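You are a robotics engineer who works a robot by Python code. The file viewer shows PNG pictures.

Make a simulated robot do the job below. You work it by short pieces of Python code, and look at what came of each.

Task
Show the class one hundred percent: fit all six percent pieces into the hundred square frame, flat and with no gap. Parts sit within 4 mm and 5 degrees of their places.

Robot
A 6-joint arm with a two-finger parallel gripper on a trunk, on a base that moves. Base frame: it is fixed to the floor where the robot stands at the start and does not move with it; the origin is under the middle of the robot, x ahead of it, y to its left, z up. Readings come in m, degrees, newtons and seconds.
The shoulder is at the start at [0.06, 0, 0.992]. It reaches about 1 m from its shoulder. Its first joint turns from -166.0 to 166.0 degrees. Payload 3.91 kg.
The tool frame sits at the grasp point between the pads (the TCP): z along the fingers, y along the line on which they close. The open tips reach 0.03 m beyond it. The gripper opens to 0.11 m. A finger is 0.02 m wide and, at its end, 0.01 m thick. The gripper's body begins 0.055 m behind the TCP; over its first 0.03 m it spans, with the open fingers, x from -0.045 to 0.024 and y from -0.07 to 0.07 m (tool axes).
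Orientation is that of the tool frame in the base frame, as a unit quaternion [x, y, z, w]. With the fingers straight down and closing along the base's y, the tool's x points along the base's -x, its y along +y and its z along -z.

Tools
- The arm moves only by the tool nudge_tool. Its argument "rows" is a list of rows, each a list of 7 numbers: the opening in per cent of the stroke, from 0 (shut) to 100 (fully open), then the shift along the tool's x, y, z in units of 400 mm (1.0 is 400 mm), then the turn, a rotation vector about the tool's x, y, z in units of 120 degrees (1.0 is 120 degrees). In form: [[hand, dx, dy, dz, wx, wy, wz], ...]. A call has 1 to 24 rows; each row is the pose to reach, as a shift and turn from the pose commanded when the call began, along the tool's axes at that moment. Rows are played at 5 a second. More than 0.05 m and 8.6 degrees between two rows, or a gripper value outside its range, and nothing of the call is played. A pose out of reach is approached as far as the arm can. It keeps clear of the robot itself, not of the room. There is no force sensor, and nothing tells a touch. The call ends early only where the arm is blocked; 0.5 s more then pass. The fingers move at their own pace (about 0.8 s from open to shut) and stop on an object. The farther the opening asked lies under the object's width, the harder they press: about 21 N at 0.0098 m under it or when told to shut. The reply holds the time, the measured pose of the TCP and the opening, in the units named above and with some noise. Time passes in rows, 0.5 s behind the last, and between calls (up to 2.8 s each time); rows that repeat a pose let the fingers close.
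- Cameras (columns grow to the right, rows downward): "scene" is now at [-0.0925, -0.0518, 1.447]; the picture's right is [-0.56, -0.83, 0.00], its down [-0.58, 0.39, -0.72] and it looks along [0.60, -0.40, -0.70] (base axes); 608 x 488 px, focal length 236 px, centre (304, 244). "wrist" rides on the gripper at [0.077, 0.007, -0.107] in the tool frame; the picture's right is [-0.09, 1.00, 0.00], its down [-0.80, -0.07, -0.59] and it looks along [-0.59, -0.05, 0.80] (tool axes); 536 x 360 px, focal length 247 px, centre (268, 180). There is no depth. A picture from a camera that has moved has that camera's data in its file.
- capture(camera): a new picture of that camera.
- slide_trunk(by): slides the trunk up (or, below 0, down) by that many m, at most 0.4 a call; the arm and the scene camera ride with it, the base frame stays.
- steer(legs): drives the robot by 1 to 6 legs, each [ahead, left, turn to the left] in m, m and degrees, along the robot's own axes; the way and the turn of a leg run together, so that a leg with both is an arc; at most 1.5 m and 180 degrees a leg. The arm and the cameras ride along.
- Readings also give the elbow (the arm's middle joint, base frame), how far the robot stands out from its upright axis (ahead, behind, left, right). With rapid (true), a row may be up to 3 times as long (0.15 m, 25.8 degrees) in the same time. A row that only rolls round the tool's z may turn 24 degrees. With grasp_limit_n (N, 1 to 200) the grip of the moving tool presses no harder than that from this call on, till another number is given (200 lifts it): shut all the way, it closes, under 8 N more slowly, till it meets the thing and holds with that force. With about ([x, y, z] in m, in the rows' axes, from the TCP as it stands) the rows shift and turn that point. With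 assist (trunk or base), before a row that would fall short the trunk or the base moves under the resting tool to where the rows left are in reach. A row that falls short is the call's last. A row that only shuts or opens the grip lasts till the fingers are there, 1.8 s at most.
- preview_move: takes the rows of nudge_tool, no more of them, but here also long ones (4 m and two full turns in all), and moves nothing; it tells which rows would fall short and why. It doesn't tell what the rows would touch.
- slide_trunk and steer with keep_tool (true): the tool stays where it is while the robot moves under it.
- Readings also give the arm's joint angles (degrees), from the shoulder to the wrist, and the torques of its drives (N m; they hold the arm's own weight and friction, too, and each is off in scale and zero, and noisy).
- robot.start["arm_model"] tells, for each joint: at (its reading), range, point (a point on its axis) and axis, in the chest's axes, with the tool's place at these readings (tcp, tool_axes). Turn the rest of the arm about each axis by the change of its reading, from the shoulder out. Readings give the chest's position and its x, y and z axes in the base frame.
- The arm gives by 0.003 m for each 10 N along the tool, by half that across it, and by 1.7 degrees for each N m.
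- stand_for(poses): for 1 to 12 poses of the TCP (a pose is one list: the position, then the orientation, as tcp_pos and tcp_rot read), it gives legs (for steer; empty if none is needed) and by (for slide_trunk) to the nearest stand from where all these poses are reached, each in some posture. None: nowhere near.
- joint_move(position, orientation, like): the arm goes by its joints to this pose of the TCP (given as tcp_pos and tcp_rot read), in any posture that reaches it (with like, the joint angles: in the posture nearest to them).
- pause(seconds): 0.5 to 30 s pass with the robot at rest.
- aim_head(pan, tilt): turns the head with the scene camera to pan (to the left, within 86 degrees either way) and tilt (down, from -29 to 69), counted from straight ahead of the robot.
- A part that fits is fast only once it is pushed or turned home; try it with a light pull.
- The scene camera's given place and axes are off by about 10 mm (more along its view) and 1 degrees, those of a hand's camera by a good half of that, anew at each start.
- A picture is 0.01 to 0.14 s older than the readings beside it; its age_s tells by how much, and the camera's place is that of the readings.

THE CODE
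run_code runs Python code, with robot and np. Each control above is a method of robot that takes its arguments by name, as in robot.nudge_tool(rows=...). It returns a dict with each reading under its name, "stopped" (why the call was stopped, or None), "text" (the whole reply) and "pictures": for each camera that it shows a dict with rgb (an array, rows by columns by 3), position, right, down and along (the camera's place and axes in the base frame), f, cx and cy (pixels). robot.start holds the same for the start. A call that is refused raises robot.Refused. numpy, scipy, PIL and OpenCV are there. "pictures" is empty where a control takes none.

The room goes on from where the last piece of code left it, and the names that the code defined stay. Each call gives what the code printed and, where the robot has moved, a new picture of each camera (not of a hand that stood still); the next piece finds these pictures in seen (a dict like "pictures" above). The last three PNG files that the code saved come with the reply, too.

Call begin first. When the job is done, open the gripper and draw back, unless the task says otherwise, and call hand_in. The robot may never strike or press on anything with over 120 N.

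Request:
begin()

```text
The code runs in /workdir/runs/start0.
t: 0.0
tcp_pos: [0.3882, 0.0035, 1.0162]
tcp_rot: [0.0, 1.0, 0.0, 0.0]
grip_width: 0.1101
joint angles: [-12.1, 9.4, 0.0, 106.7, 0.0, 64.0, 12.1]
joint torques: [0.1, -11.4, 0.78, -5.14, -0.28, -0.07, -0.21]
elbow: [0.0814, 0.0041, 1.4275]
trunk travel left (down, up): [-0.407, 0.133]
robot x, y, heading: [-0.0025, 0.0006, 0.0]
stands out: [0.434, 0.28, 0.28, 0.28]
chest position: [0.0002, 0.0002, 0.9924]
chest axes: [[1.0, 0.0, -0.0003], [0.0, 1.0, -0.0001], [0.0003, 0.0001, 1.0]]
head pan, tilt: [-33.9, 44.1]
at 0 s; pictures: scene, wrist
```

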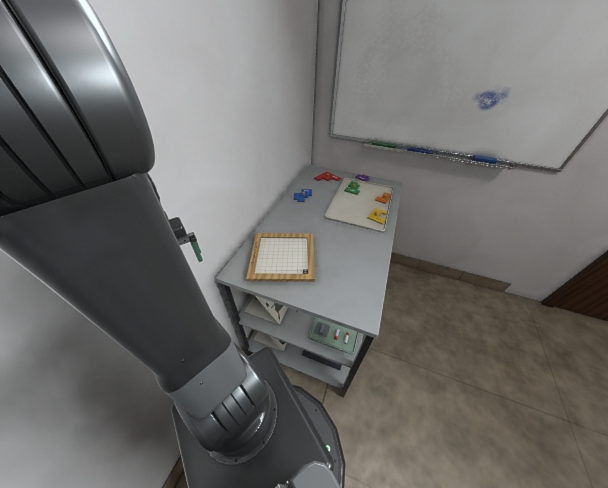

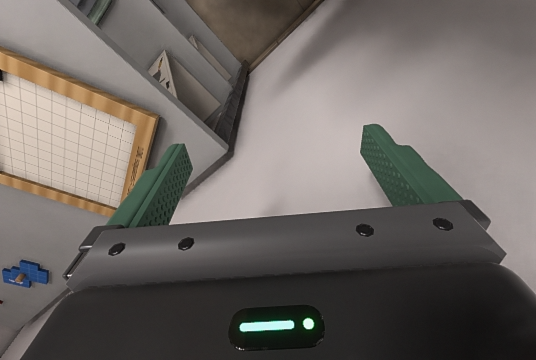

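```python
from PIL import Image
import pprint
s=robot.start
for k,v in s.items():
    if k!='pictures': print(k, v)
for c,p in s['pictures'].items():
    print(c,{k:(v if k!='rgb' else v.shape) for k,v in p.items()})
im=Image.fromarray(s['pictures']['scene']['rgb']).crop((200,150,420,350)).resize((1320,1200),Image.LANCZOS); im.save('a.png')
```

```text
stopped None
text t: 0.0
tcp_pos: [0.3882, 0.0035, 1.0162]
tcp_rot: [0.0, 1.0, 0.0, 0.0]
grip_width: 0.1101
joint angles: [-12.1, 9.4, 0.0, 106.7, 0.0, 64.0, 12.1]
joint torques: [0.1, -11.4, 0.78, -5.14, -0.28, -0.07, -0.21]
elbow: [0.0814, 0.0041, 1.4275]
trunk travel left (down, up): [-0.407, 0.133]
robot x, y, heading: [-0.0025, 0.0006, 0.0]
stands out: [0.434, 0.28, 0.28, 0.28]
chest position: [0.0002, 0.0002, 0.9924]
chest axes: [[1.0, 0.0, -0.0003], [0.0, 1.0, -0.0001], [0.0003, 0.0001, 1.0]]
head pan, tilt: [-33.9, 44.1]
t 0.0
tcp_pos [0.3882, 0.0035, 1.0162]
tcp_rot [0.0, 1.0, 0.0, 0.0]
grip_width 0.1101
joint angles [-12.1, 9.4, 0.0, 106.7, 0.0, 64.0, 12.1]
joint torques [0.1, -11.4, 0.78, -5.14, -0.28, -0.07, -0.21]
elbow [0.0814, 0.0041, 1.4275]
trunk travel left (down, up) [-0.407, 0.133]
robot x, y, heading [-0.0025, 0.0006, 0.0]
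stands out [0.434, 0.28, 0.28, 0.28]
chest position [0.0002, 0.0002, 0.9924]
chest axes [[1.0, 0.0, -0.0003], [0.0, 1.0, -0.0001], [0.0003, 0.0001, 1.0]]
head pan, tilt [-33.9, 44.1]
arm_model {'at': [-12.12, 9.35, 0.0, 106.69, 0.0, 63.95, 12.12], 'range': [[-164.0, 164.0], [-84.0, 118.0], [0.0, 0.0], [2.0, 152.0], [-164.0, 164.0], [-115.0, 115.0], [-172.0, 172.0]], 'point': [[0.0598, -0.0001, -0.1799], [0.0597, -0.0001, 0.0001], [0.0802, 0.0043, 0.1274], [0.0797, 0.0042, 0.4325], [0.1595, 0.0214, 0.3371], [0.3882, 0.0039, 0.2296], [0.3882, 0.0039, 0.1596]], 'axis': [[0.0003, 0.0001, -1.0], [-0.21, 0.9777, 0.0], [0.0, 0.0, 0.0], [-0.21, 0.9777, 0.0], [0.8785, 0.1887, -0.4389], [-0.21, 0.9777, 0.0], [0.0003, 0.0001, -1.0]], 'slides': [False, False, False, False, False, False, False], 'tcp': [0.3882, 0.0039, 0.0246], 'tool_axes': [[-1.0, -0.0001, -0.0003], [-0.0001, 1.0, 0.0001], [0.0003, 0.0001, -1.0]]}
scene {'position': array([-0.0925, -0.0518,  1.447 ]), 'right': array([-5.581e-01, -8.298e-01,  2.000e-04]), 'down': array([-0.5775,  0.3883, -0.7181]), 'along': array([ 0.5958, -0.4009, -0.6959]), 'f': 235.8, 'cx': 304.0, 'cy': 244.0, 'age_s': 0.023, 'rgb': (488, 608, 3)}
wrist {'position': array([0.3107, 0.0105, 1.1238]), 'right': array([ 0.0892,  0.996 , -0.0014]), 'down': array([ 0.8007, -0.0709,  0.5949]), 'along': array([ 0.5924, -0.0542, -0.8039]), 'f': 247.4, 'cx': 268.0, 'cy': 180.0, 'age_s': 0.027, 'rgb': (360, 536, 3)}
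at 0 s; pictures: a.png
```

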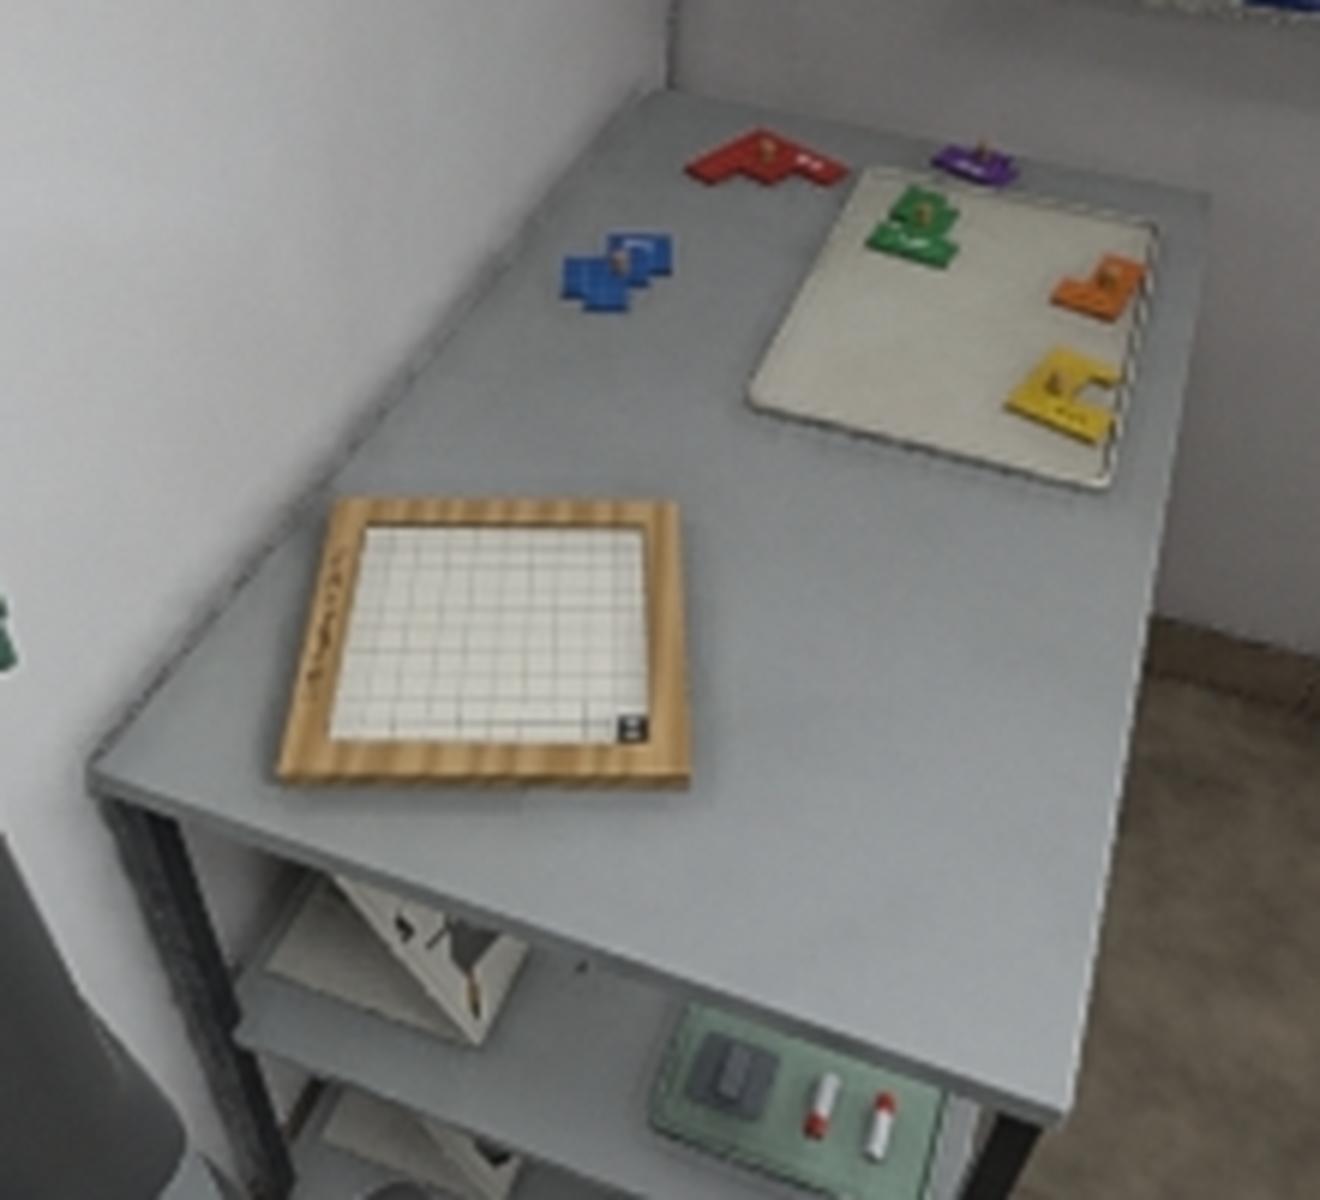

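```python
from scipy.spatial.transform import Rotation as Rot
np.set_printoptions(precision=4,suppress=True,linewidth=160)
def ray(p,u,v):
    d=np.array(p['along'])+np.array(p['right'])*(u-p['cx'])/p['f']+np.array(p['down'])*(v-p['cy'])/p['f']
    return np.array(p['position']),d/np.linalg.norm(d)
def onz(p,u,v,z):
    o,d=ray(p,u,v); return o+d*(z-o[2])/d[2]
def tri(obs):
    A=np.zeros((3,3));b=np.zeros(3);R=[]
    for p,u,v in obs:
        o,d=ray(p,u,v);M=np.eye(3)-np.outer(d,d);A+=M;b+=M@o;R.append((M,o))
    x=np.linalg.solve(A,b);return x,[round(float(np.linalg.norm(M@(x-o))),4) for M,o in R]
def proj(p,X):
    d=np.asarray(X)-np.array(p['position']);z=d@p['along']
    return np.stack([p['cx']+p['f']*(d@p['right'])/z,p['cy']+p['f']*(d@p['down'])/z],-1)
S0=s['pictures']['scene'];W0=s['pictures']['wrist']
print(tri([(S0,246.3,279.2),(W0,160,114)]))
print(tri([(S0,303.5,193.5),(W0,22,278)]))
print(tri([(S0,215,278),(W0,231,147)]))
for z in [0.75]:
  for n,uv in dict(nl=(215,278),nr=(378,335),fr=(402,182),fl=(308,165),red=(328,175),pur=(364,175),gr=(354,186),org=(385,196),yel=(376,214),blue=(303,194),frame=(283,256)).items(): print(n,onz(S0,*uv,z))
for uv in [(392,262),(505,293),(545,303),(345,397)]: print(onz(S0,*uv,0))
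```

```text
(array([ 0.4354, -0.1621,  0.7834]), [0.0066, 0.0066])
(array([ 0.8214, -0.6611,  0.7654]), [0.0047, 0.0047])
(array([ 0.4939, -0.0704,  0.7914]), [0.0088, 0.0088])
nl [ 0.5379 -0.0794  0.75  ]
nr [ 0.0492 -0.4182  0.75  ]
fr [ 0.6164 -1.2174  0.75  ]
fl [ 1.1013 -0.8862  0.75  ]
red [ 0.9234 -0.9113  0.75  ]
pur [ 0.8012 -1.0931  0.75  ]
gr [ 0.7391 -0.9544  0.75  ]
org [ 0.569  -1.0219  0.75  ]
yel [ 0.4827 -0.8632  0.75  ]
blue [ 0.8314 -0.6669  0.75  ]
frame [ 0.4938 -0.3442  0.75  ]
[ 0.5695 -1.3644  0.    ]
[-0.0924 -1.8115  0.    ]
[-0.2894 -1.9558  0.    ]
[ 0.062 -0.417 -0.   ]
at 0 s; pictures: none, as the robot has not moved
```

```python
def save(p,name,scale=1,box=None):
    im=Image.fromarray(p['rgb'])
    if box: im=im.crop(box)
    if scale!=1: im=im.resize((int(im.width*scale),int(im.height*scale)),Image.BICUBIC)
    im.save(name)
r=robot.aim_head(pan=86,tilt=50); print(r.keys(), r['pictures'].keys())
pl=robot.capture(camera='scene')['pictures']['scene']; save(pl,'a.png',1.5)
r=robot.aim_head(pan=-86,tilt=55)
pr=robot.capture(camera='scene')['pictures']['scene']; save(pr,'b.png',1.5)
print(r['text'])
```

```text
dict_keys(['stopped', 'text', 't', 'tcp_pos', 'tcp_rot', 'grip_width', 'joint angles', 'joint torques', 'elbow', 'trunk travel left (down, up)', 'robot x, y, heading', 'stands out', 'chest position', 'chest axes', 'head pan, tilt', 'pictures']) dict_keys([])
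t: 5.4
tcp_pos: [0.3882, 0.0035, 1.0162]
tcp_rot: [0.0, 1.0, 0.0, 0.0]
grip_width: 0.1101
joint angles: [-12.1, 9.4, 0.0, 106.7, 0.0, 64.0, 12.1]
joint torques: [0.18, -11.49, 0.46, -5.21, -0.32, -0.11, -0.18]
elbow: [0.0814, 0.0041, 1.4275]
trunk travel left (down, up): [-0.407, 0.133]
robot x, y, heading: [-0.0025, 0.0006, 0.0]
stands out: [0.434, 0.28, 0.28, 0.28]
chest position: [0.0001, 0.0002, 0.9924]
chest axes: [[1.0, 0.0, -0.0002], [0.0, 1.0, 0.0], [0.0002, 0.0, 1.0]]
head pan, tilt: [-85.8, 54.9]
at 5 s; pictures: scene, wrist, a.png, b.png
```

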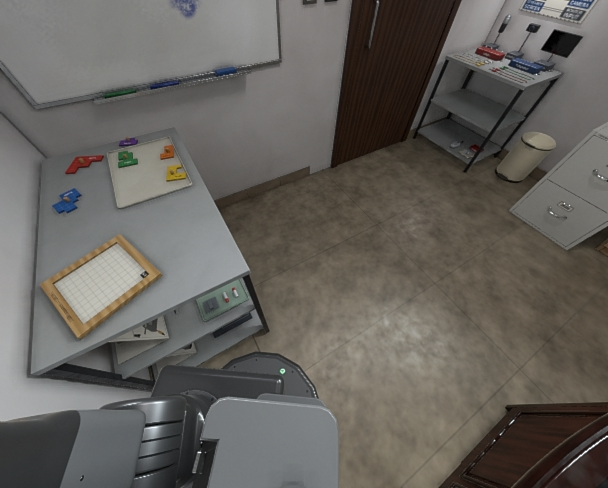

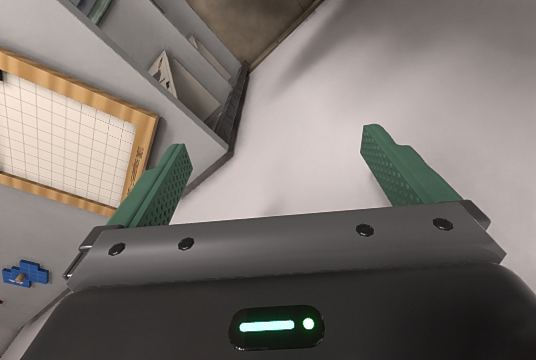

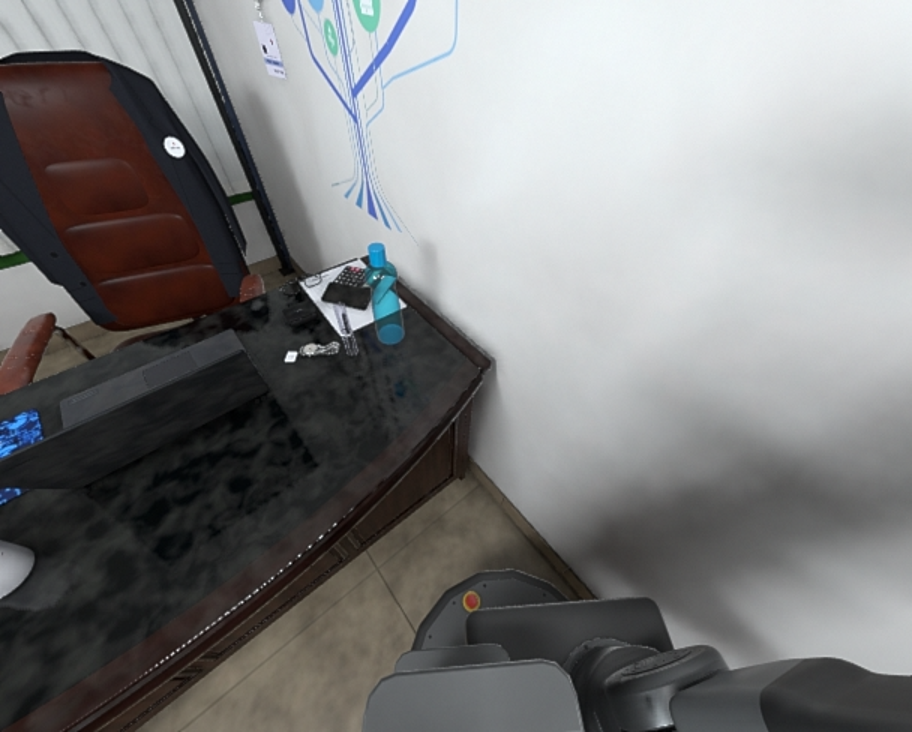

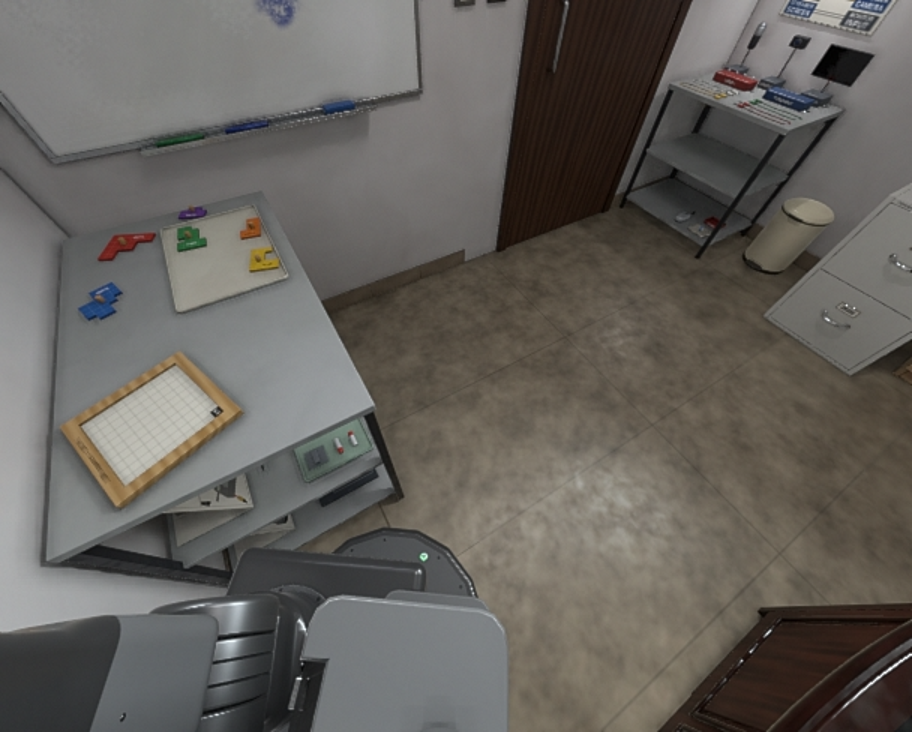

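```python
print(tri([(S0,378,335),(pr,250,271)]), tri([(S0,215,278),(pr,29,374)]), tri([(S0,402,182),(pr,175,128)]), tri([(S0,308,165),(pr,43,159)]))
ang=np.radians(35); A=np.array([np.cos(ang),np.sin(ang),0]); B=np.array([-np.sin(ang),np.cos(ang),0])
def ab(X): return np.array([X@A,X@B,X[2]])
for n,p,u,v,z in [('tnr',pr,250,271,.77),('tnl',pr,29,374,.77),('tfr',pr,175,128,.77),('tfl',pr,43,159,.77),('leg',pr,268,331,0),('deskfoot',pr,507,406,0),('deskfoot2',pr,441,487,0),('desktop',pr,607,421,.76),('desktop',pr,520,487,.76),
  ('dl',pl,313,316,0),('dl2',pl,100,480,0),('dtop',pl,330,242,.76),('dtop',pl,220,362,.76),('dtop',pl,30,487,.76),('wall',pl,390,398,0),('wall',pl,330,330,0),('wbwall',pr,310,174,0),('wbwall',pr,220,208,0),('cab',pr,510,211,0),('cab',pr,567,250,0)]:
    X=onz(p,u,v,z); print(n,X,ab(X))
```

```text
(array([ 0.0775, -0.4982,  0.6152]), [0.0081, 0.0081]) (array([ 0.5561, -0.0922,  0.7315]), [0.012, 0.012]) (array([ 0.7041, -1.3795,  0.6695]), [0.0152, 0.0152]) (array([ 0.9157, -0.7826,  0.8612]), [0.0232, 0.0232])
tnr [ 0.0328 -0.4262  0.77  ] [-0.2176 -0.368   0.77  ]
tnl [ 0.518  -0.1029  0.77  ] [ 0.3653 -0.3813  0.77  ]
tfr [ 0.5957 -1.2323  0.77  ] [-0.2188 -1.3511  0.77  ]
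tfl [ 1.0962 -0.9302  0.77  ] [ 0.3644 -1.3908  0.77  ]
leg [ 0.0748 -0.4424  0.    ] [-0.1924 -0.4053  0.    ]
deskfoot [-1.1755 -0.1684  0.    ] [-1.0595  0.5363  0.    ]
deskfoot2 [-0.7715  0.1489  0.    ] [-0.5466  0.5645  0.    ]
desktop [-0.8531 -0.1092  0.76  ] [-0.7615  0.3999  0.76  ]
desktop [-0.6075  0.0154  0.76  ] [-0.4888  0.3611  0.76  ]
dl [-0.0629  0.6906  0.    ] [0.3446 0.6017 0.    ]
dl2 [-1.0533  0.0233  0.    ] [-0.8495  0.6232  0.    ]
dtop [-0.0239  0.6556  0.76  ] [0.3564 0.5508 0.76  ]
dtop [-0.3732  0.2633  0.76  ] [-0.1547  0.4298  0.76  ]
dtop [-0.7185  0.0565  0.76  ] [-0.5562  0.4585  0.76  ]
wall [0.2896 0.226  0.    ] [0.3668 0.019  0.    ]
wall [0.0319 0.5949 0.    ] [0.3673 0.469  0.    ]
wbwall [-0.0891 -1.8842  0.    ] [-1.1537 -1.4923  0.    ]
wbwall [ 0.6306 -1.3951  0.    ] [-0.2836 -1.5045  0.    ]
cab [-1.756  -1.5352  0.    ] [-2.319  -0.2504  0.    ]
cab [-2.0054 -1.1676  0.    ] [-2.3125  0.1938  0.    ]
at 5 s; pictures: none, as the robot has not moved
```

```python
def leg(da,db,head=0,turn=0):
    d=da*A+db*B; h=np.radians(head)
    return [float(d[0]*np.cos(h)+d[1]*np.sin(h)),float(-d[0]*np.sin(h)+d[1]*np.cos(h)),turn]
r=robot.steer(legs=[leg(-0.30,-0.005),leg(-0.28,-0.13)])
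print(r['text'])
r=robot.aim_head(pan=-60,tilt=55)
```

```text
t: 9.2
tcp_pos: [-0.0109, -0.4381, 1.0166]
tcp_rot: [-0.008, 1.0, 0.0, 0.0]
grip_width: 0.1101
joint angles: [-12.1, 9.4, 0.0, 106.7, 0.0, 63.9, 12.1]
joint torques: [0.47, -11.3, 0.61, -5.37, -0.35, 0.01, -0.18]
elbow: [-0.3189, -0.4438, 1.4256]
trunk travel left (down, up): [-0.407, 0.133]
robot x, y, heading: [-0.3988, -0.4453, 0.6]
stands out: [0.434, 0.28, 0.28, 0.28]
chest position: [-0.3982, -0.4458, 0.9917]
chest axes: [[0.9999, 0.0133, -0.0005], [-0.0133, 0.9999, -0.0005], [0.0005, 0.0005, 1.0]]
head pan, tilt: [-85.8, 54.9]
at 11 s; pictures: scene, wrist
```

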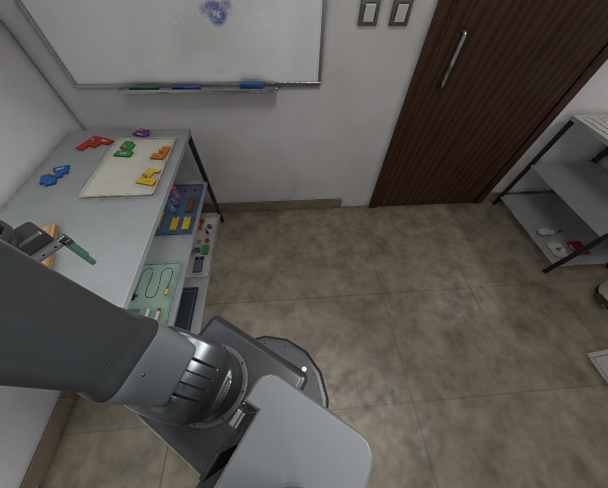

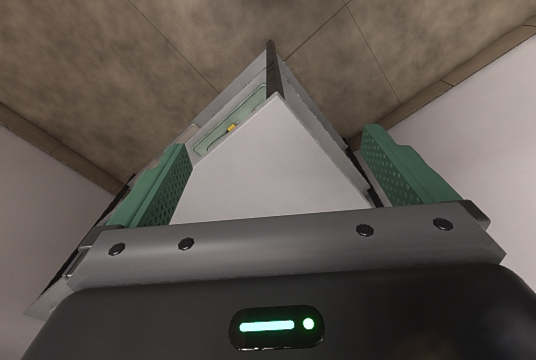

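```python
S1=seen['scene'];W1=seen['wrist']
print('corner',tri([(S0,378,335),(W1,276,92),(pr,250,271)]))
print('far corner',tri([(S0,402,182),(S1,190,129),(pr,175,128)]))
r=robot.steer(legs=[leg(0.0,-0.68,0.6),[0,0,34.4]])
print(r['text'])
r=robot.aim_head(pan=-10,tilt=48)
```

```text
corner (array([ 0.0417, -0.4333,  0.7351]), [0.0127, 0.0115, 0.0099])
far corner (array([ 0.6376, -1.2736,  0.7351]), [0.0175, 0.0068, 0.0139])
t: 15.8
tcp_pos: [0.2909, -0.7519, 1.0167]
tcp_rot: [-0.315, 0.949, -0.001, 0.0]
grip_width: 0.1101
joint angles: [-12.2, 9.4, 0.0, 106.7, -0.1, 64.0, 12.2]
joint torques: [0.55, -11.9, 0.4, -5.42, -0.26, -0.12, -0.26]
elbow: [0.0424, -0.9348, 1.424]
trunk travel left (down, up): [-0.407, 0.133]
robot x, y, heading: [-0.019, -0.9879, 36.7]
stands out: [0.434, 0.28, 0.28, 0.28]
chest position: [-0.0176, -0.9862, 0.9917]
chest axes: [[0.8022, 0.597, -0.0003], [-0.597, 0.8022, -0.0001], [0.0002, 0.0002, 1.0]]
head pan, tilt: [-60.1, 54.9]
at 17 s; pictures: scene, wrist
```

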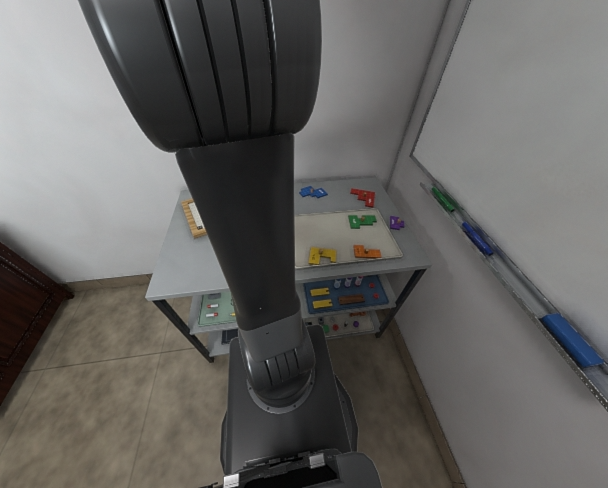

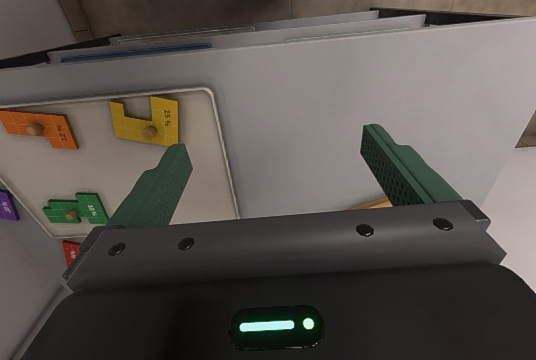

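```python
import pickle
last=r
def upd(r):
    global last
    last=r
    if r['stopped']: print('STOPPED',r['stopped'], r['text'])
    return r
def cur():
    return np.array(last['tcp_pos']),Rot.from_quat(last['tcp_rot'])
RD=Rot.from_quat([0,1,0,0])
def Rdown(yaw,tilt=0,roll=0):  # yaw in the base frame, deg
    return Rot.from_euler('z',yaw,degrees=True)*RD*Rot.from_euler('yx',[tilt,roll],degrees=True)
def W(a,b,z): return a*A+b*B+np.array([0,0,z])
GRIP=100
def rows_to(p,R,grip,step=0.04,astep=8,p0=None,R0=None):
    if p0 is None: p0,R0=cur()
    d=R0.inv().apply(np.asarray(p)-p0); w=np.degrees((R0.inv()*R).as_rotvec())
    n=int(max(1,np.ceil(np.linalg.norm(d)/step),np.ceil(np.linalg.norm(w)/astep)))
    return d,w,n
def move(p,R,grip=None,step=0.04,astep=8,hold=0,**kw):
    global GRIP
    if grip is not None: GRIP=grip
    for it in range(8):
        d,w,n=rows_to(p,R,GRIP,step,astep)
        m=min(n,24-hold)
        rows=[[float(GRIP),*map(float,d*(i/n)/0.4),*map(float,w*(i/n)/120)] for i in range(1,m+1)]
        if m==n: rows+= [rows[-1]]*hold
        r=upd(robot.nudge_tool(rows=rows,**kw))
        if m==n or r['stopped']: break
    return r
def err(p,R):
    p0,R0=cur(); return (np.asarray(p)-p0)*1000, np.degrees((R*R0.inv()).as_rotvec())
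shots=[]
def shot(name=None,cam='wrist'):
    r=upd(robot.capture(camera=cam)); p=dict(r['pictures'][cam]); p['tcp']=np.array(r['tcp_pos']);p['q']=np.array(r['tcp_rot']);p['name']=name;p['j']=r['joint angles'];p['base']=r['robot x, y, heading'];p['gw']=r['grip_width']
    if cam=='wrist': shots.append(p)
    return p
r=move(W(-0.02,-0.58,0.98),Rdown(35)); print(r['text']); print(err(W(-0.02,-0.58,0.98),Rdown(35)))
p=shot('f0'); save(p,'a.png',2)
```

```text
t: 19.8
tcp_pos: [0.3158, -0.4863, 0.9792]
tcp_rot: [-0.301, 0.954, -0.002, 0.0]
grip_width: 0.1101
joint angles: [-28.7, 37.8, 0.0, 73.6, -0.3, 68.7, 30.4]
joint torques: [0.34, -28.17, 0.49, -5.34, -0.31, -0.16, -0.24]
elbow: [0.1242, -0.7482, 1.3579]
joints allow a turn about the tool's z of: [140.0, -200.0]
trunk travel left (down, up): [-0.407, 0.133]
robot x, y, heading: [-0.019, -0.9879, 36.7]
stands out: [0.615, 0.28, 0.313, 0.28]
chest position: [-0.0175, -0.9847, 0.993]
chest axes: [[0.8022, 0.597, -0.0011], [-0.597, 0.8022, -0.0008], [0.0004, 0.0013, 1.0]]
head pan, tilt: [-10.1, 48.0]
(array([ 0.4913, -0.2797,  0.8   ]), array([ 0.2185,  0.0689, -0.0224]))
Traceback (most recent call last):
  File "code7", line 40, in <module>
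    p=shot('f0'); save(p,'a.png',2)
  File "code7", line 36, in shot
    r=upd(robot.capture(camera=cam)); p=dict(r['pictures'][cam]); p['tcp']=np.array(r['tcp_pos']);p['q']=np.array(r['tcp_rot']);p['name']=name;p['j']=r['joint angles'];p['base']=r['robot x, y, heading'];p['gw']=r['grip_width']
                                                                                    ~^^^^^^^^^^^
KeyError: 'tcp_pos'
at 20 s; pictures: scene, wrist
```

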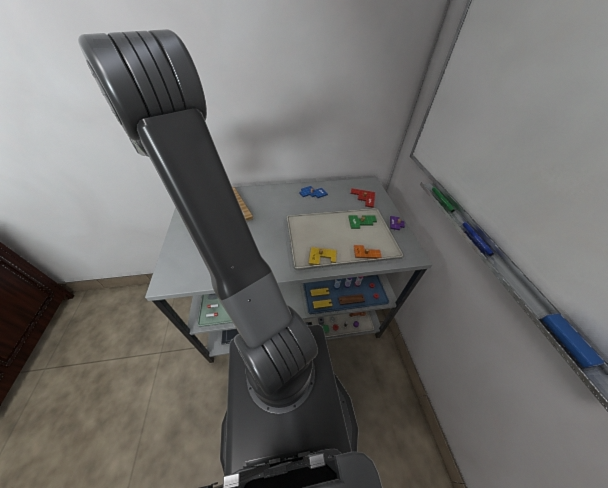

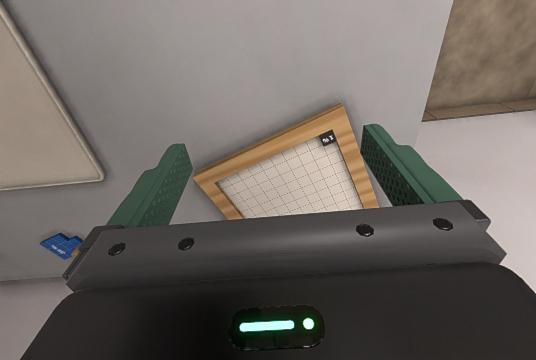

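```python
print(last.keys(), last['text'])
last=r
def shot(name=None,cam='wrist'):
    rr=robot.capture(camera=cam); p=dict(rr['pictures'][cam]); r=last
    p['tcp']=np.array(r['tcp_pos']);p['q']=np.array(r['tcp_rot']);p['name']=name;p['j']=r['joint angles'];p['base']=r['robot x, y, heading'];p['gw']=r['grip_width']
    if cam=='wrist': shots.append(p)
    return p
p=shot('f0')
print(robot.preview_move(rows=[[100,-0.15/0.4,0,0.03/0.4,0,0,0]])['text'])
r=move(W(0.12,-0.57,0.93),Rdown(35)); print(r['text']); print(r['pictures'].keys())
p=shot('f1'); save(p,'a.png',2.5)
```

```text
dict_keys(['stopped', 'text', 'taken', 'pictures']) taken
every row is in reach
t: 21.1
tcp_pos: [0.4264, -0.398, 0.9316]
tcp_rot: [-0.301, 0.954, 0.001, -0.001]
grip_width: 0.1101
joint angles: [-23.2, 57.1, 0.0, 45.8, 0.2, 77.0, 24.7]
joint torques: [0.43, -37.89, 0.67, -5.84, -0.39, -0.13, -0.24]
elbow: [0.1992, -0.6602, 1.2697]
joints allow a turn about the tool's z of: [140.0, -190.0]
trunk travel left (down, up): [-0.407, 0.133]
robot x, y, heading: [-0.019, -0.9879, 36.7]
stands out: [0.754, 0.28, 0.315, 0.28]
chest position: [-0.017, -0.9842, 0.9931]
chest axes: [[0.8022, 0.597, -0.0018], [-0.597, 0.8022, -0.0009], [0.0009, 0.0018, 1.0]]
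head pan, tilt: [-10.1, 48.0]
dict_keys([])
at 21 s; pictures: scene, wrist, a.png
```

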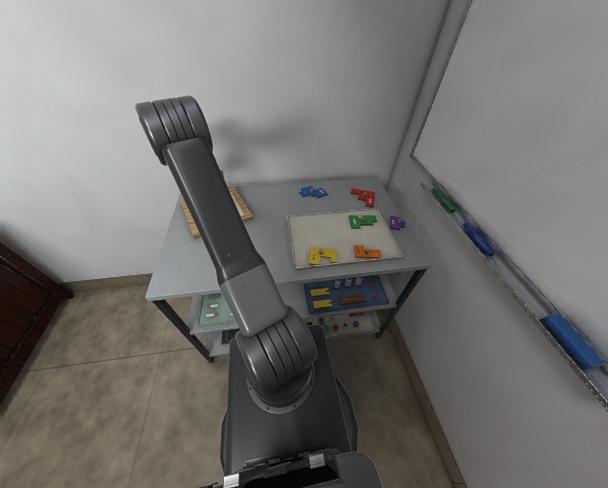

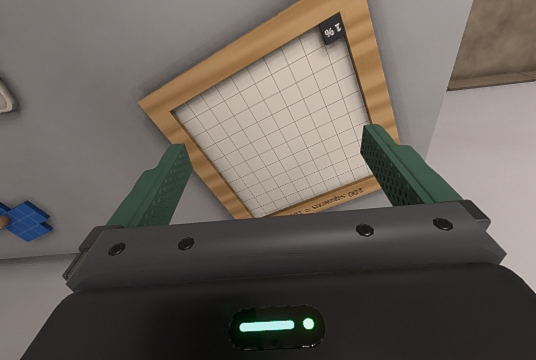

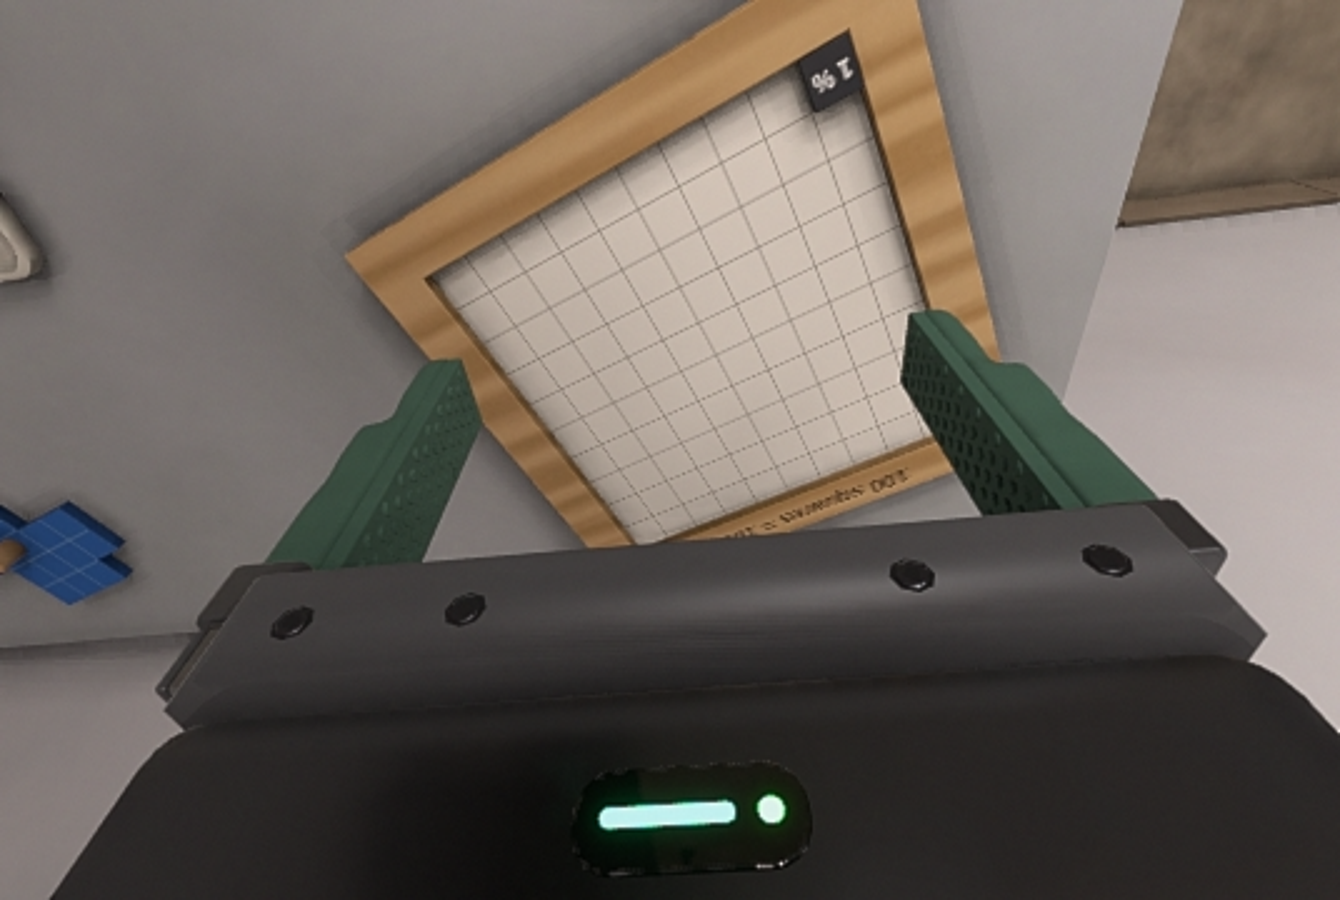

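```python
import cv2
def ortho(p,a0,a1,b0,b1,z,res=0.0005):
    # up = +a, left = +b
    aa=np.arange(a1,a0,-res);bb=np.arange(b1,b0,-res)
    X=aa[:,None,None]*A+bb[None,:,None]*B+np.array([0,0,z])
    uv=proj(p,X).astype(np.float32)
    return cv2.remap(p['rgb'],uv[...,0]-0.5,uv[...,1]-0.5,cv2.INTER_CUBIC)
r=move(W(0.12,-0.85,0.96),Rdown(35)); p=shot('s1')
r=move(W(-0.02,-1.02,0.95),Rdown(35)); p=shot('s2'); save(p,'a.png',2.5)
r=move(W(0.12,-1.12,0.96),Rdown(35)); p=shot('s3'); save(p,'b.png',2.5)
print(r['text'])
```

```text
t: 26.8
tcp_pos: [0.7389, -0.8483, 0.9589]
tcp_rot: [-0.302, 0.953, -0.001, -0.001]
grip_width: 0.1101
joint angles: [23.2, 61.7, 0.0, 32.2, -0.1, 86.0, -21.6]
joint torques: [0.12, -38.84, 0.66, -6.09, -0.41, -0.18, -0.19]
elbow: [0.3776, -0.866, 1.2401]
joints allow a turn about the tool's z of: [190.0, -150.0]
trunk travel left (down, up): [-0.407, 0.133]
robot x, y, heading: [-0.0191, -0.9879, 36.7]
stands out: [0.758, 0.28, 0.28, 0.411]
chest position: [-0.0149, -0.986, 0.9924]
chest axes: [[0.8022, 0.597, -0.0017], [-0.597, 0.8022, 0.001], [0.002, 0.0002, 1.0]]
head pan, tilt: [-10.1, 48.0]
at 27 s; pictures: scene, wrist, a.png, b.png
```

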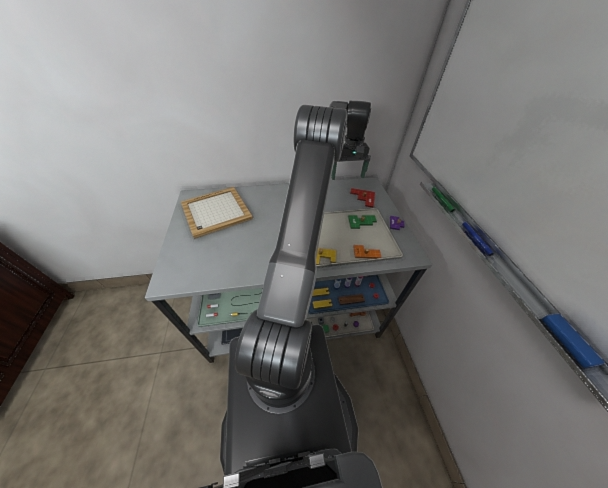

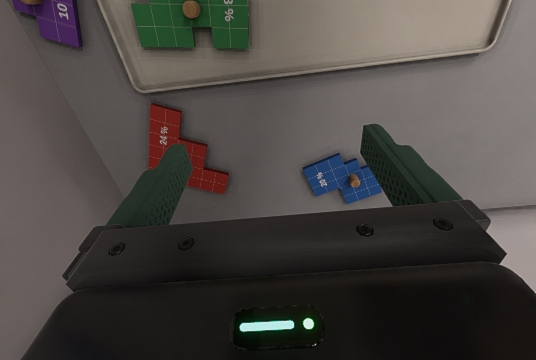

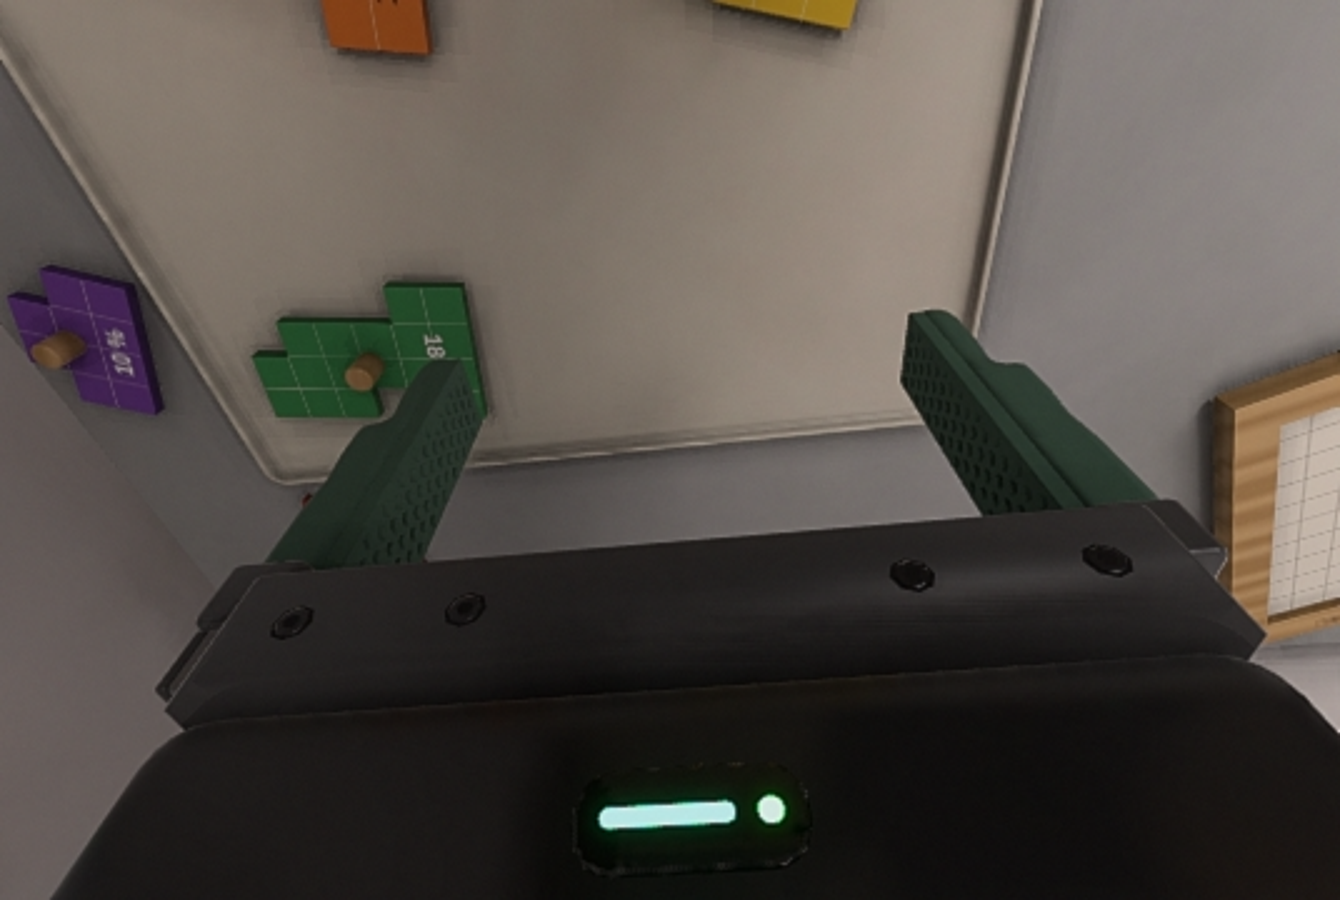

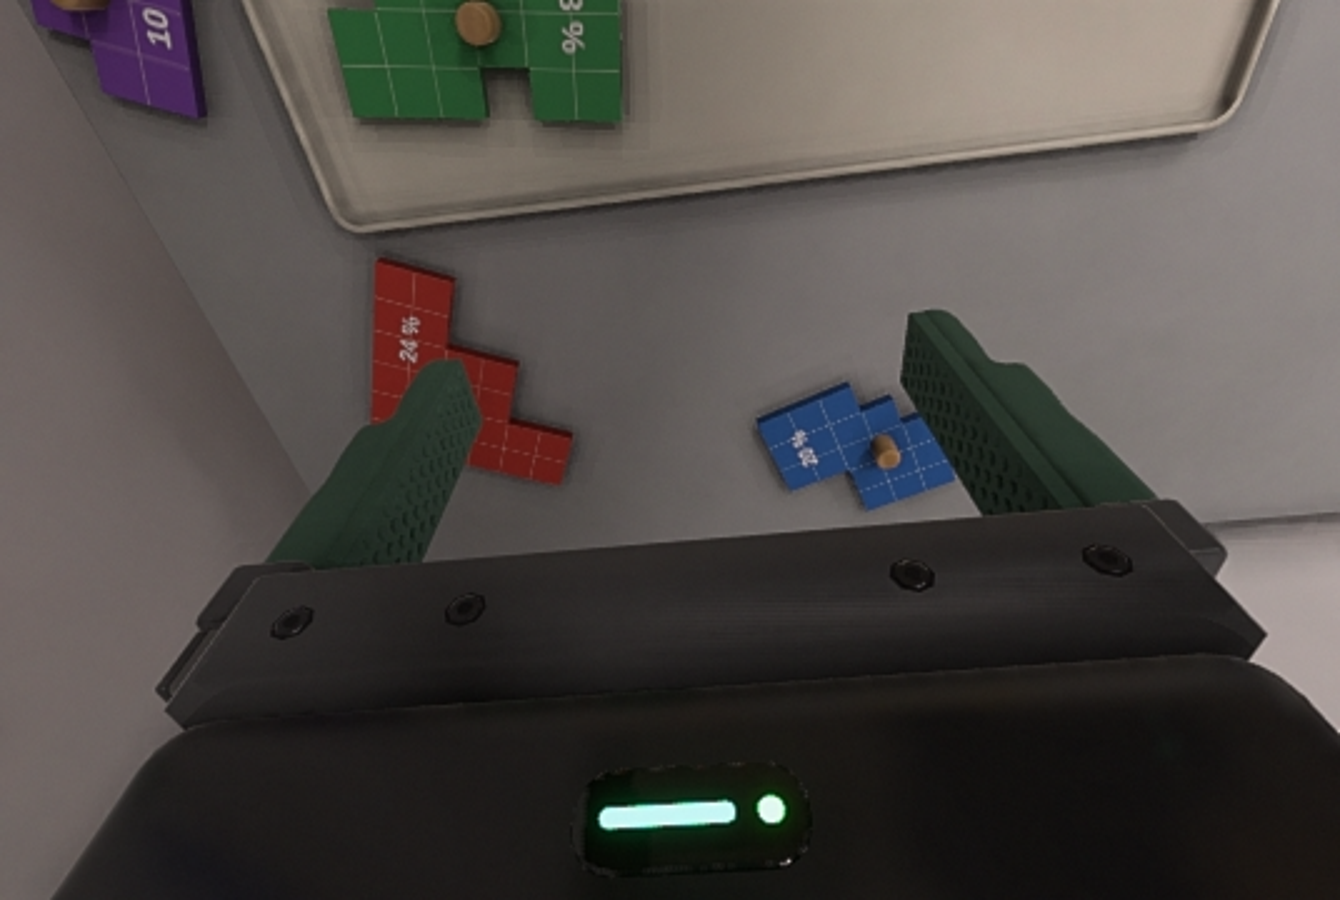

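```python
r=move(W(-0.05,-1.0,0.97),Rdown(35))
r=upd(robot.steer(legs=[[0.055,0,0]])); print(r['text']); print(ab(np.array([*r['robot x, y, heading'][:2],0])))
r=move(W(-0.14,-1.04,0.93),Rdown(35)); p=shot('s4'); save(p,'a.png',2.5)
r=move(W(0.18,-1.15,0.96),Rdown(35,15)); p=shot('s5'); save(p,'b.png',2.5)
print(r['text'])
```

```text
t: 29.8
tcp_pos: [0.5763, -0.8161, 0.9706]
tcp_rot: [-0.297, 0.955, 0.0, 0.001]
grip_width: 0.1101
joint angles: [17.8, 34.3, 0.0, 80.9, -0.1, 64.6, -15.7]
joint torques: [0.21, -25.91, 0.52, -5.57, -0.36, -0.05, -0.21]
elbow: [0.2663, -0.8535, 1.374]
trunk travel left (down, up): [-0.407, 0.133]
robot x, y, heading: [0.0258, -0.9521, 36.8]
stands out: [0.594, 0.28, 0.28, 0.288]
chest position: [0.028, -0.9524, 0.9923]
chest axes: [[0.8022, 0.597, -0.0013], [-0.597, 0.8022, 0.0006], [0.0014, 0.0003, 1.0]]
head pan, tilt: [-10.1, 48.0]
[-0.525  -0.7947  0.    ]
t: 34.0
tcp_pos: [0.798, -0.838, 0.9631]
tcp_rot: [-0.297, 0.946, -0.042, -0.121]
grip_width: 0.1101
joint angles: [23.5, 76.5, 0.0, 3.4, -6.2, 113.4, -23.6]
joint torques: [0.01, -42.6, 0.64, -5.98, -0.41, 0.09, -0.19]
elbow: [0.4703, -0.8283, 1.1411]
out of reach, approached as far as the arm can: row 9 (row 9: joint 3, 5 at its end (1 is at the shoulder); short by 0.007 m and 0.0 degrees)
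joints allow a turn about the tool's z of: [190.0, -140.0]
trunk travel left (down, up): [-0.407, 0.133]
robot x, y, heading: [0.0259, -0.9521, 36.8]
stands out: [0.813, 0.28, 0.28, 0.438]
chest position: [0.0293, -0.9538, 0.9926]
chest axes: [[0.8022, 0.597, -0.002], [-0.597, 0.8022, 0.0012], [0.0023, 0.0003, 1.0]]
head pan, tilt: [-10.1, 48.0]
at 34 s; pictures: scene, wrist, a.png, b.png
```

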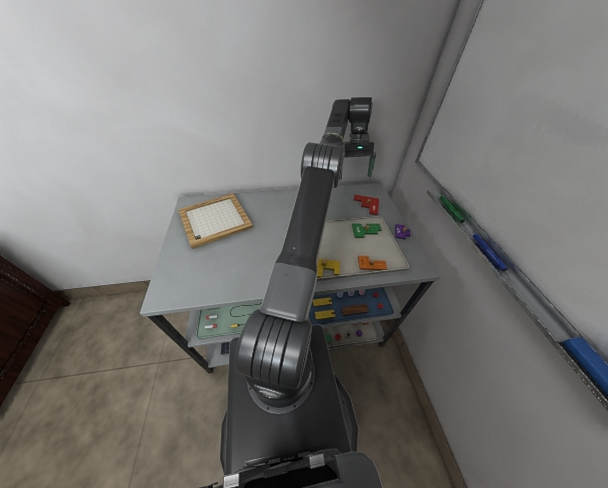

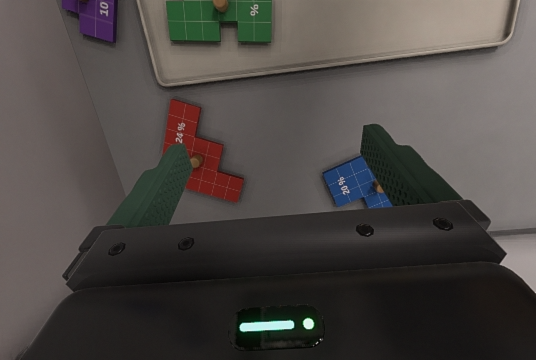

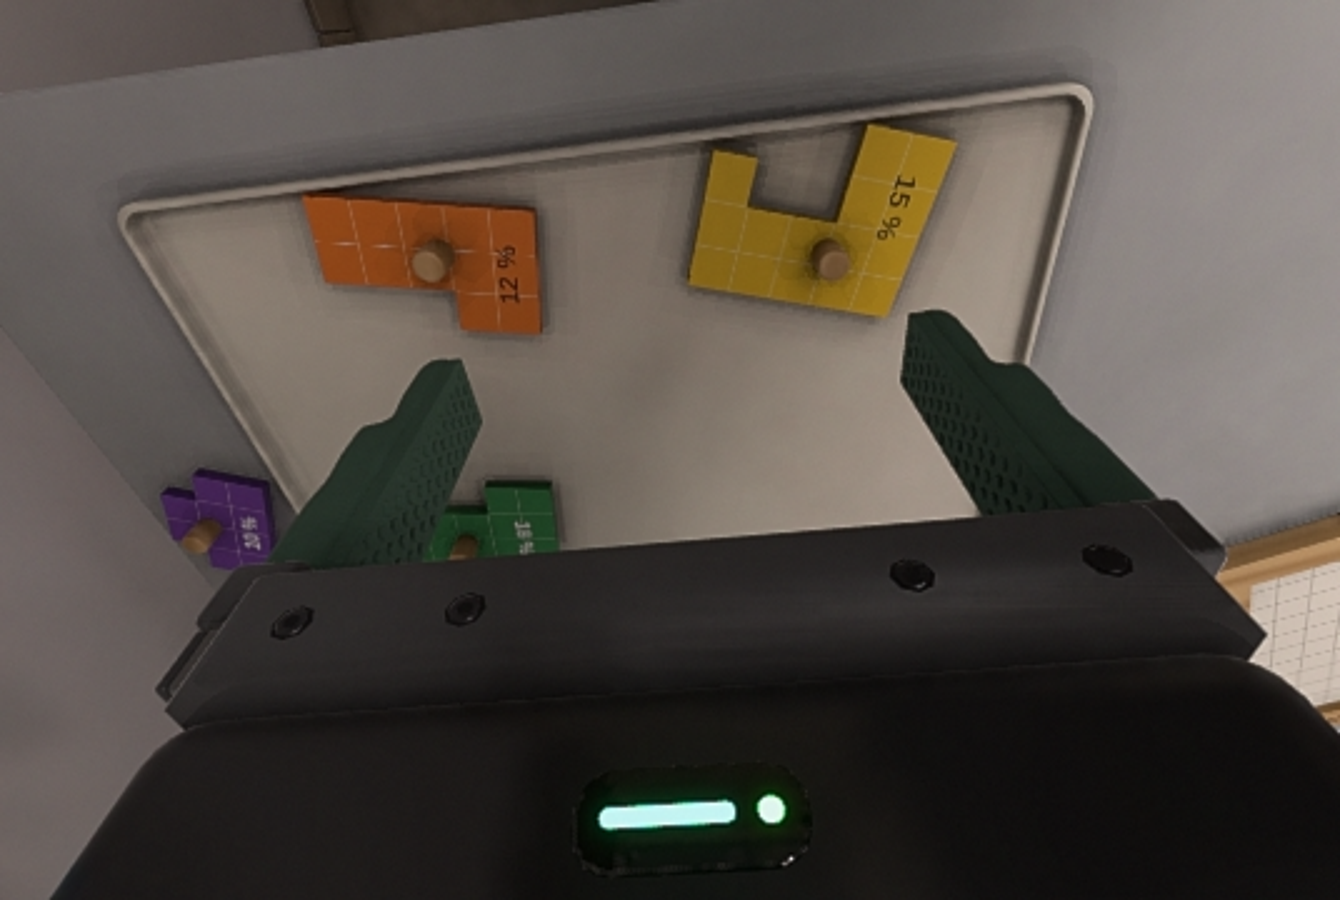

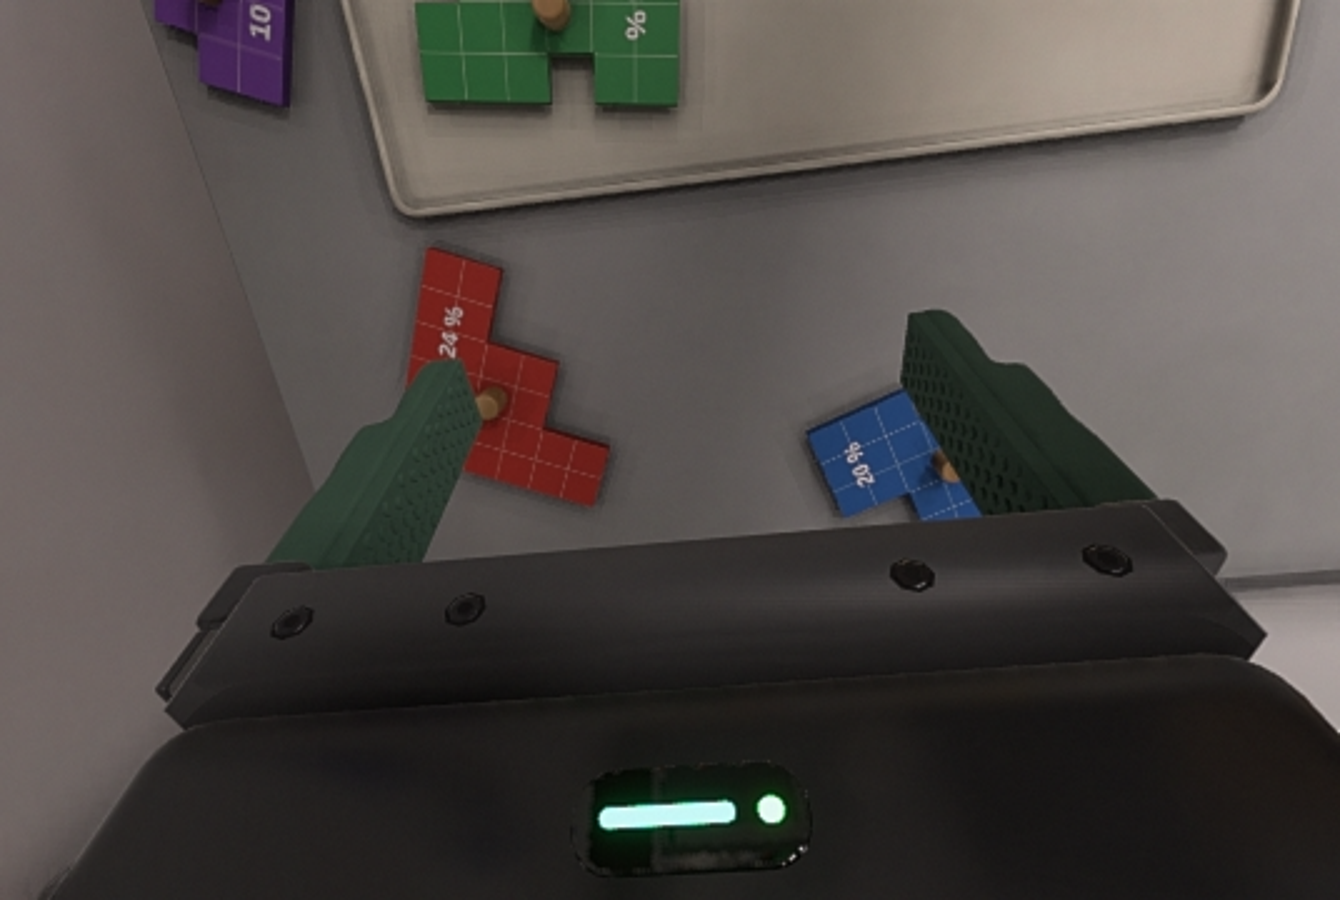

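```python
r=move(W(0.16,-1.0,0.93),Rdown(35)); print(err(W(0.16,-1.0,0.93),Rdown(35))); pb=shot('s6')
r=move(W(0.13,-1.21,0.93),Rdown(25)); prd=shot('s7');print(r['joint angles'])
r=move(W(0.02,-1.23,0.93),Rdown(25)); pg=shot('s8')
ims=[ortho(pb,0.18,0.38,-1.1,-0.9,0.76,0.0004),ortho(prd,0.12,0.32,-1.36,-1.16,0.76,0.0004),ortho(pg,-0.04,0.16,-1.3,-1.1,0.76,0.0004),ortho(pg,-0.04,0.16,-1.45,-1.25,0.76,0.0004),ortho(shots[5],-0.22,-0.02,-1.25,-1.05,0.76,0.0004),ortho(shots[5],-0.22,-0.02,-1.05,-0.85,0.76,0.0004)]
ims=[i[:500,:500] for i in ims]
Image.fromarray(np.vstack([np.hstack(ims[:3]),np.hstack(ims[3:])])).save('a.png')
print([s_['name'] for s_ in shots])
```

```text
(array([-0.3592, -0.0798,  1.8   ]), array([ 0.0345, -0.1093,  0.0869]))
[31.4, 65.2, 0.0, 29.9, 0.3, 84.5, -20.3]
['f0', 'f1', 's1', 's2', 's3', 's4', 's5', 's6', 's7', 's8']
at 38 s; pictures: scene, wrist, a.png
```

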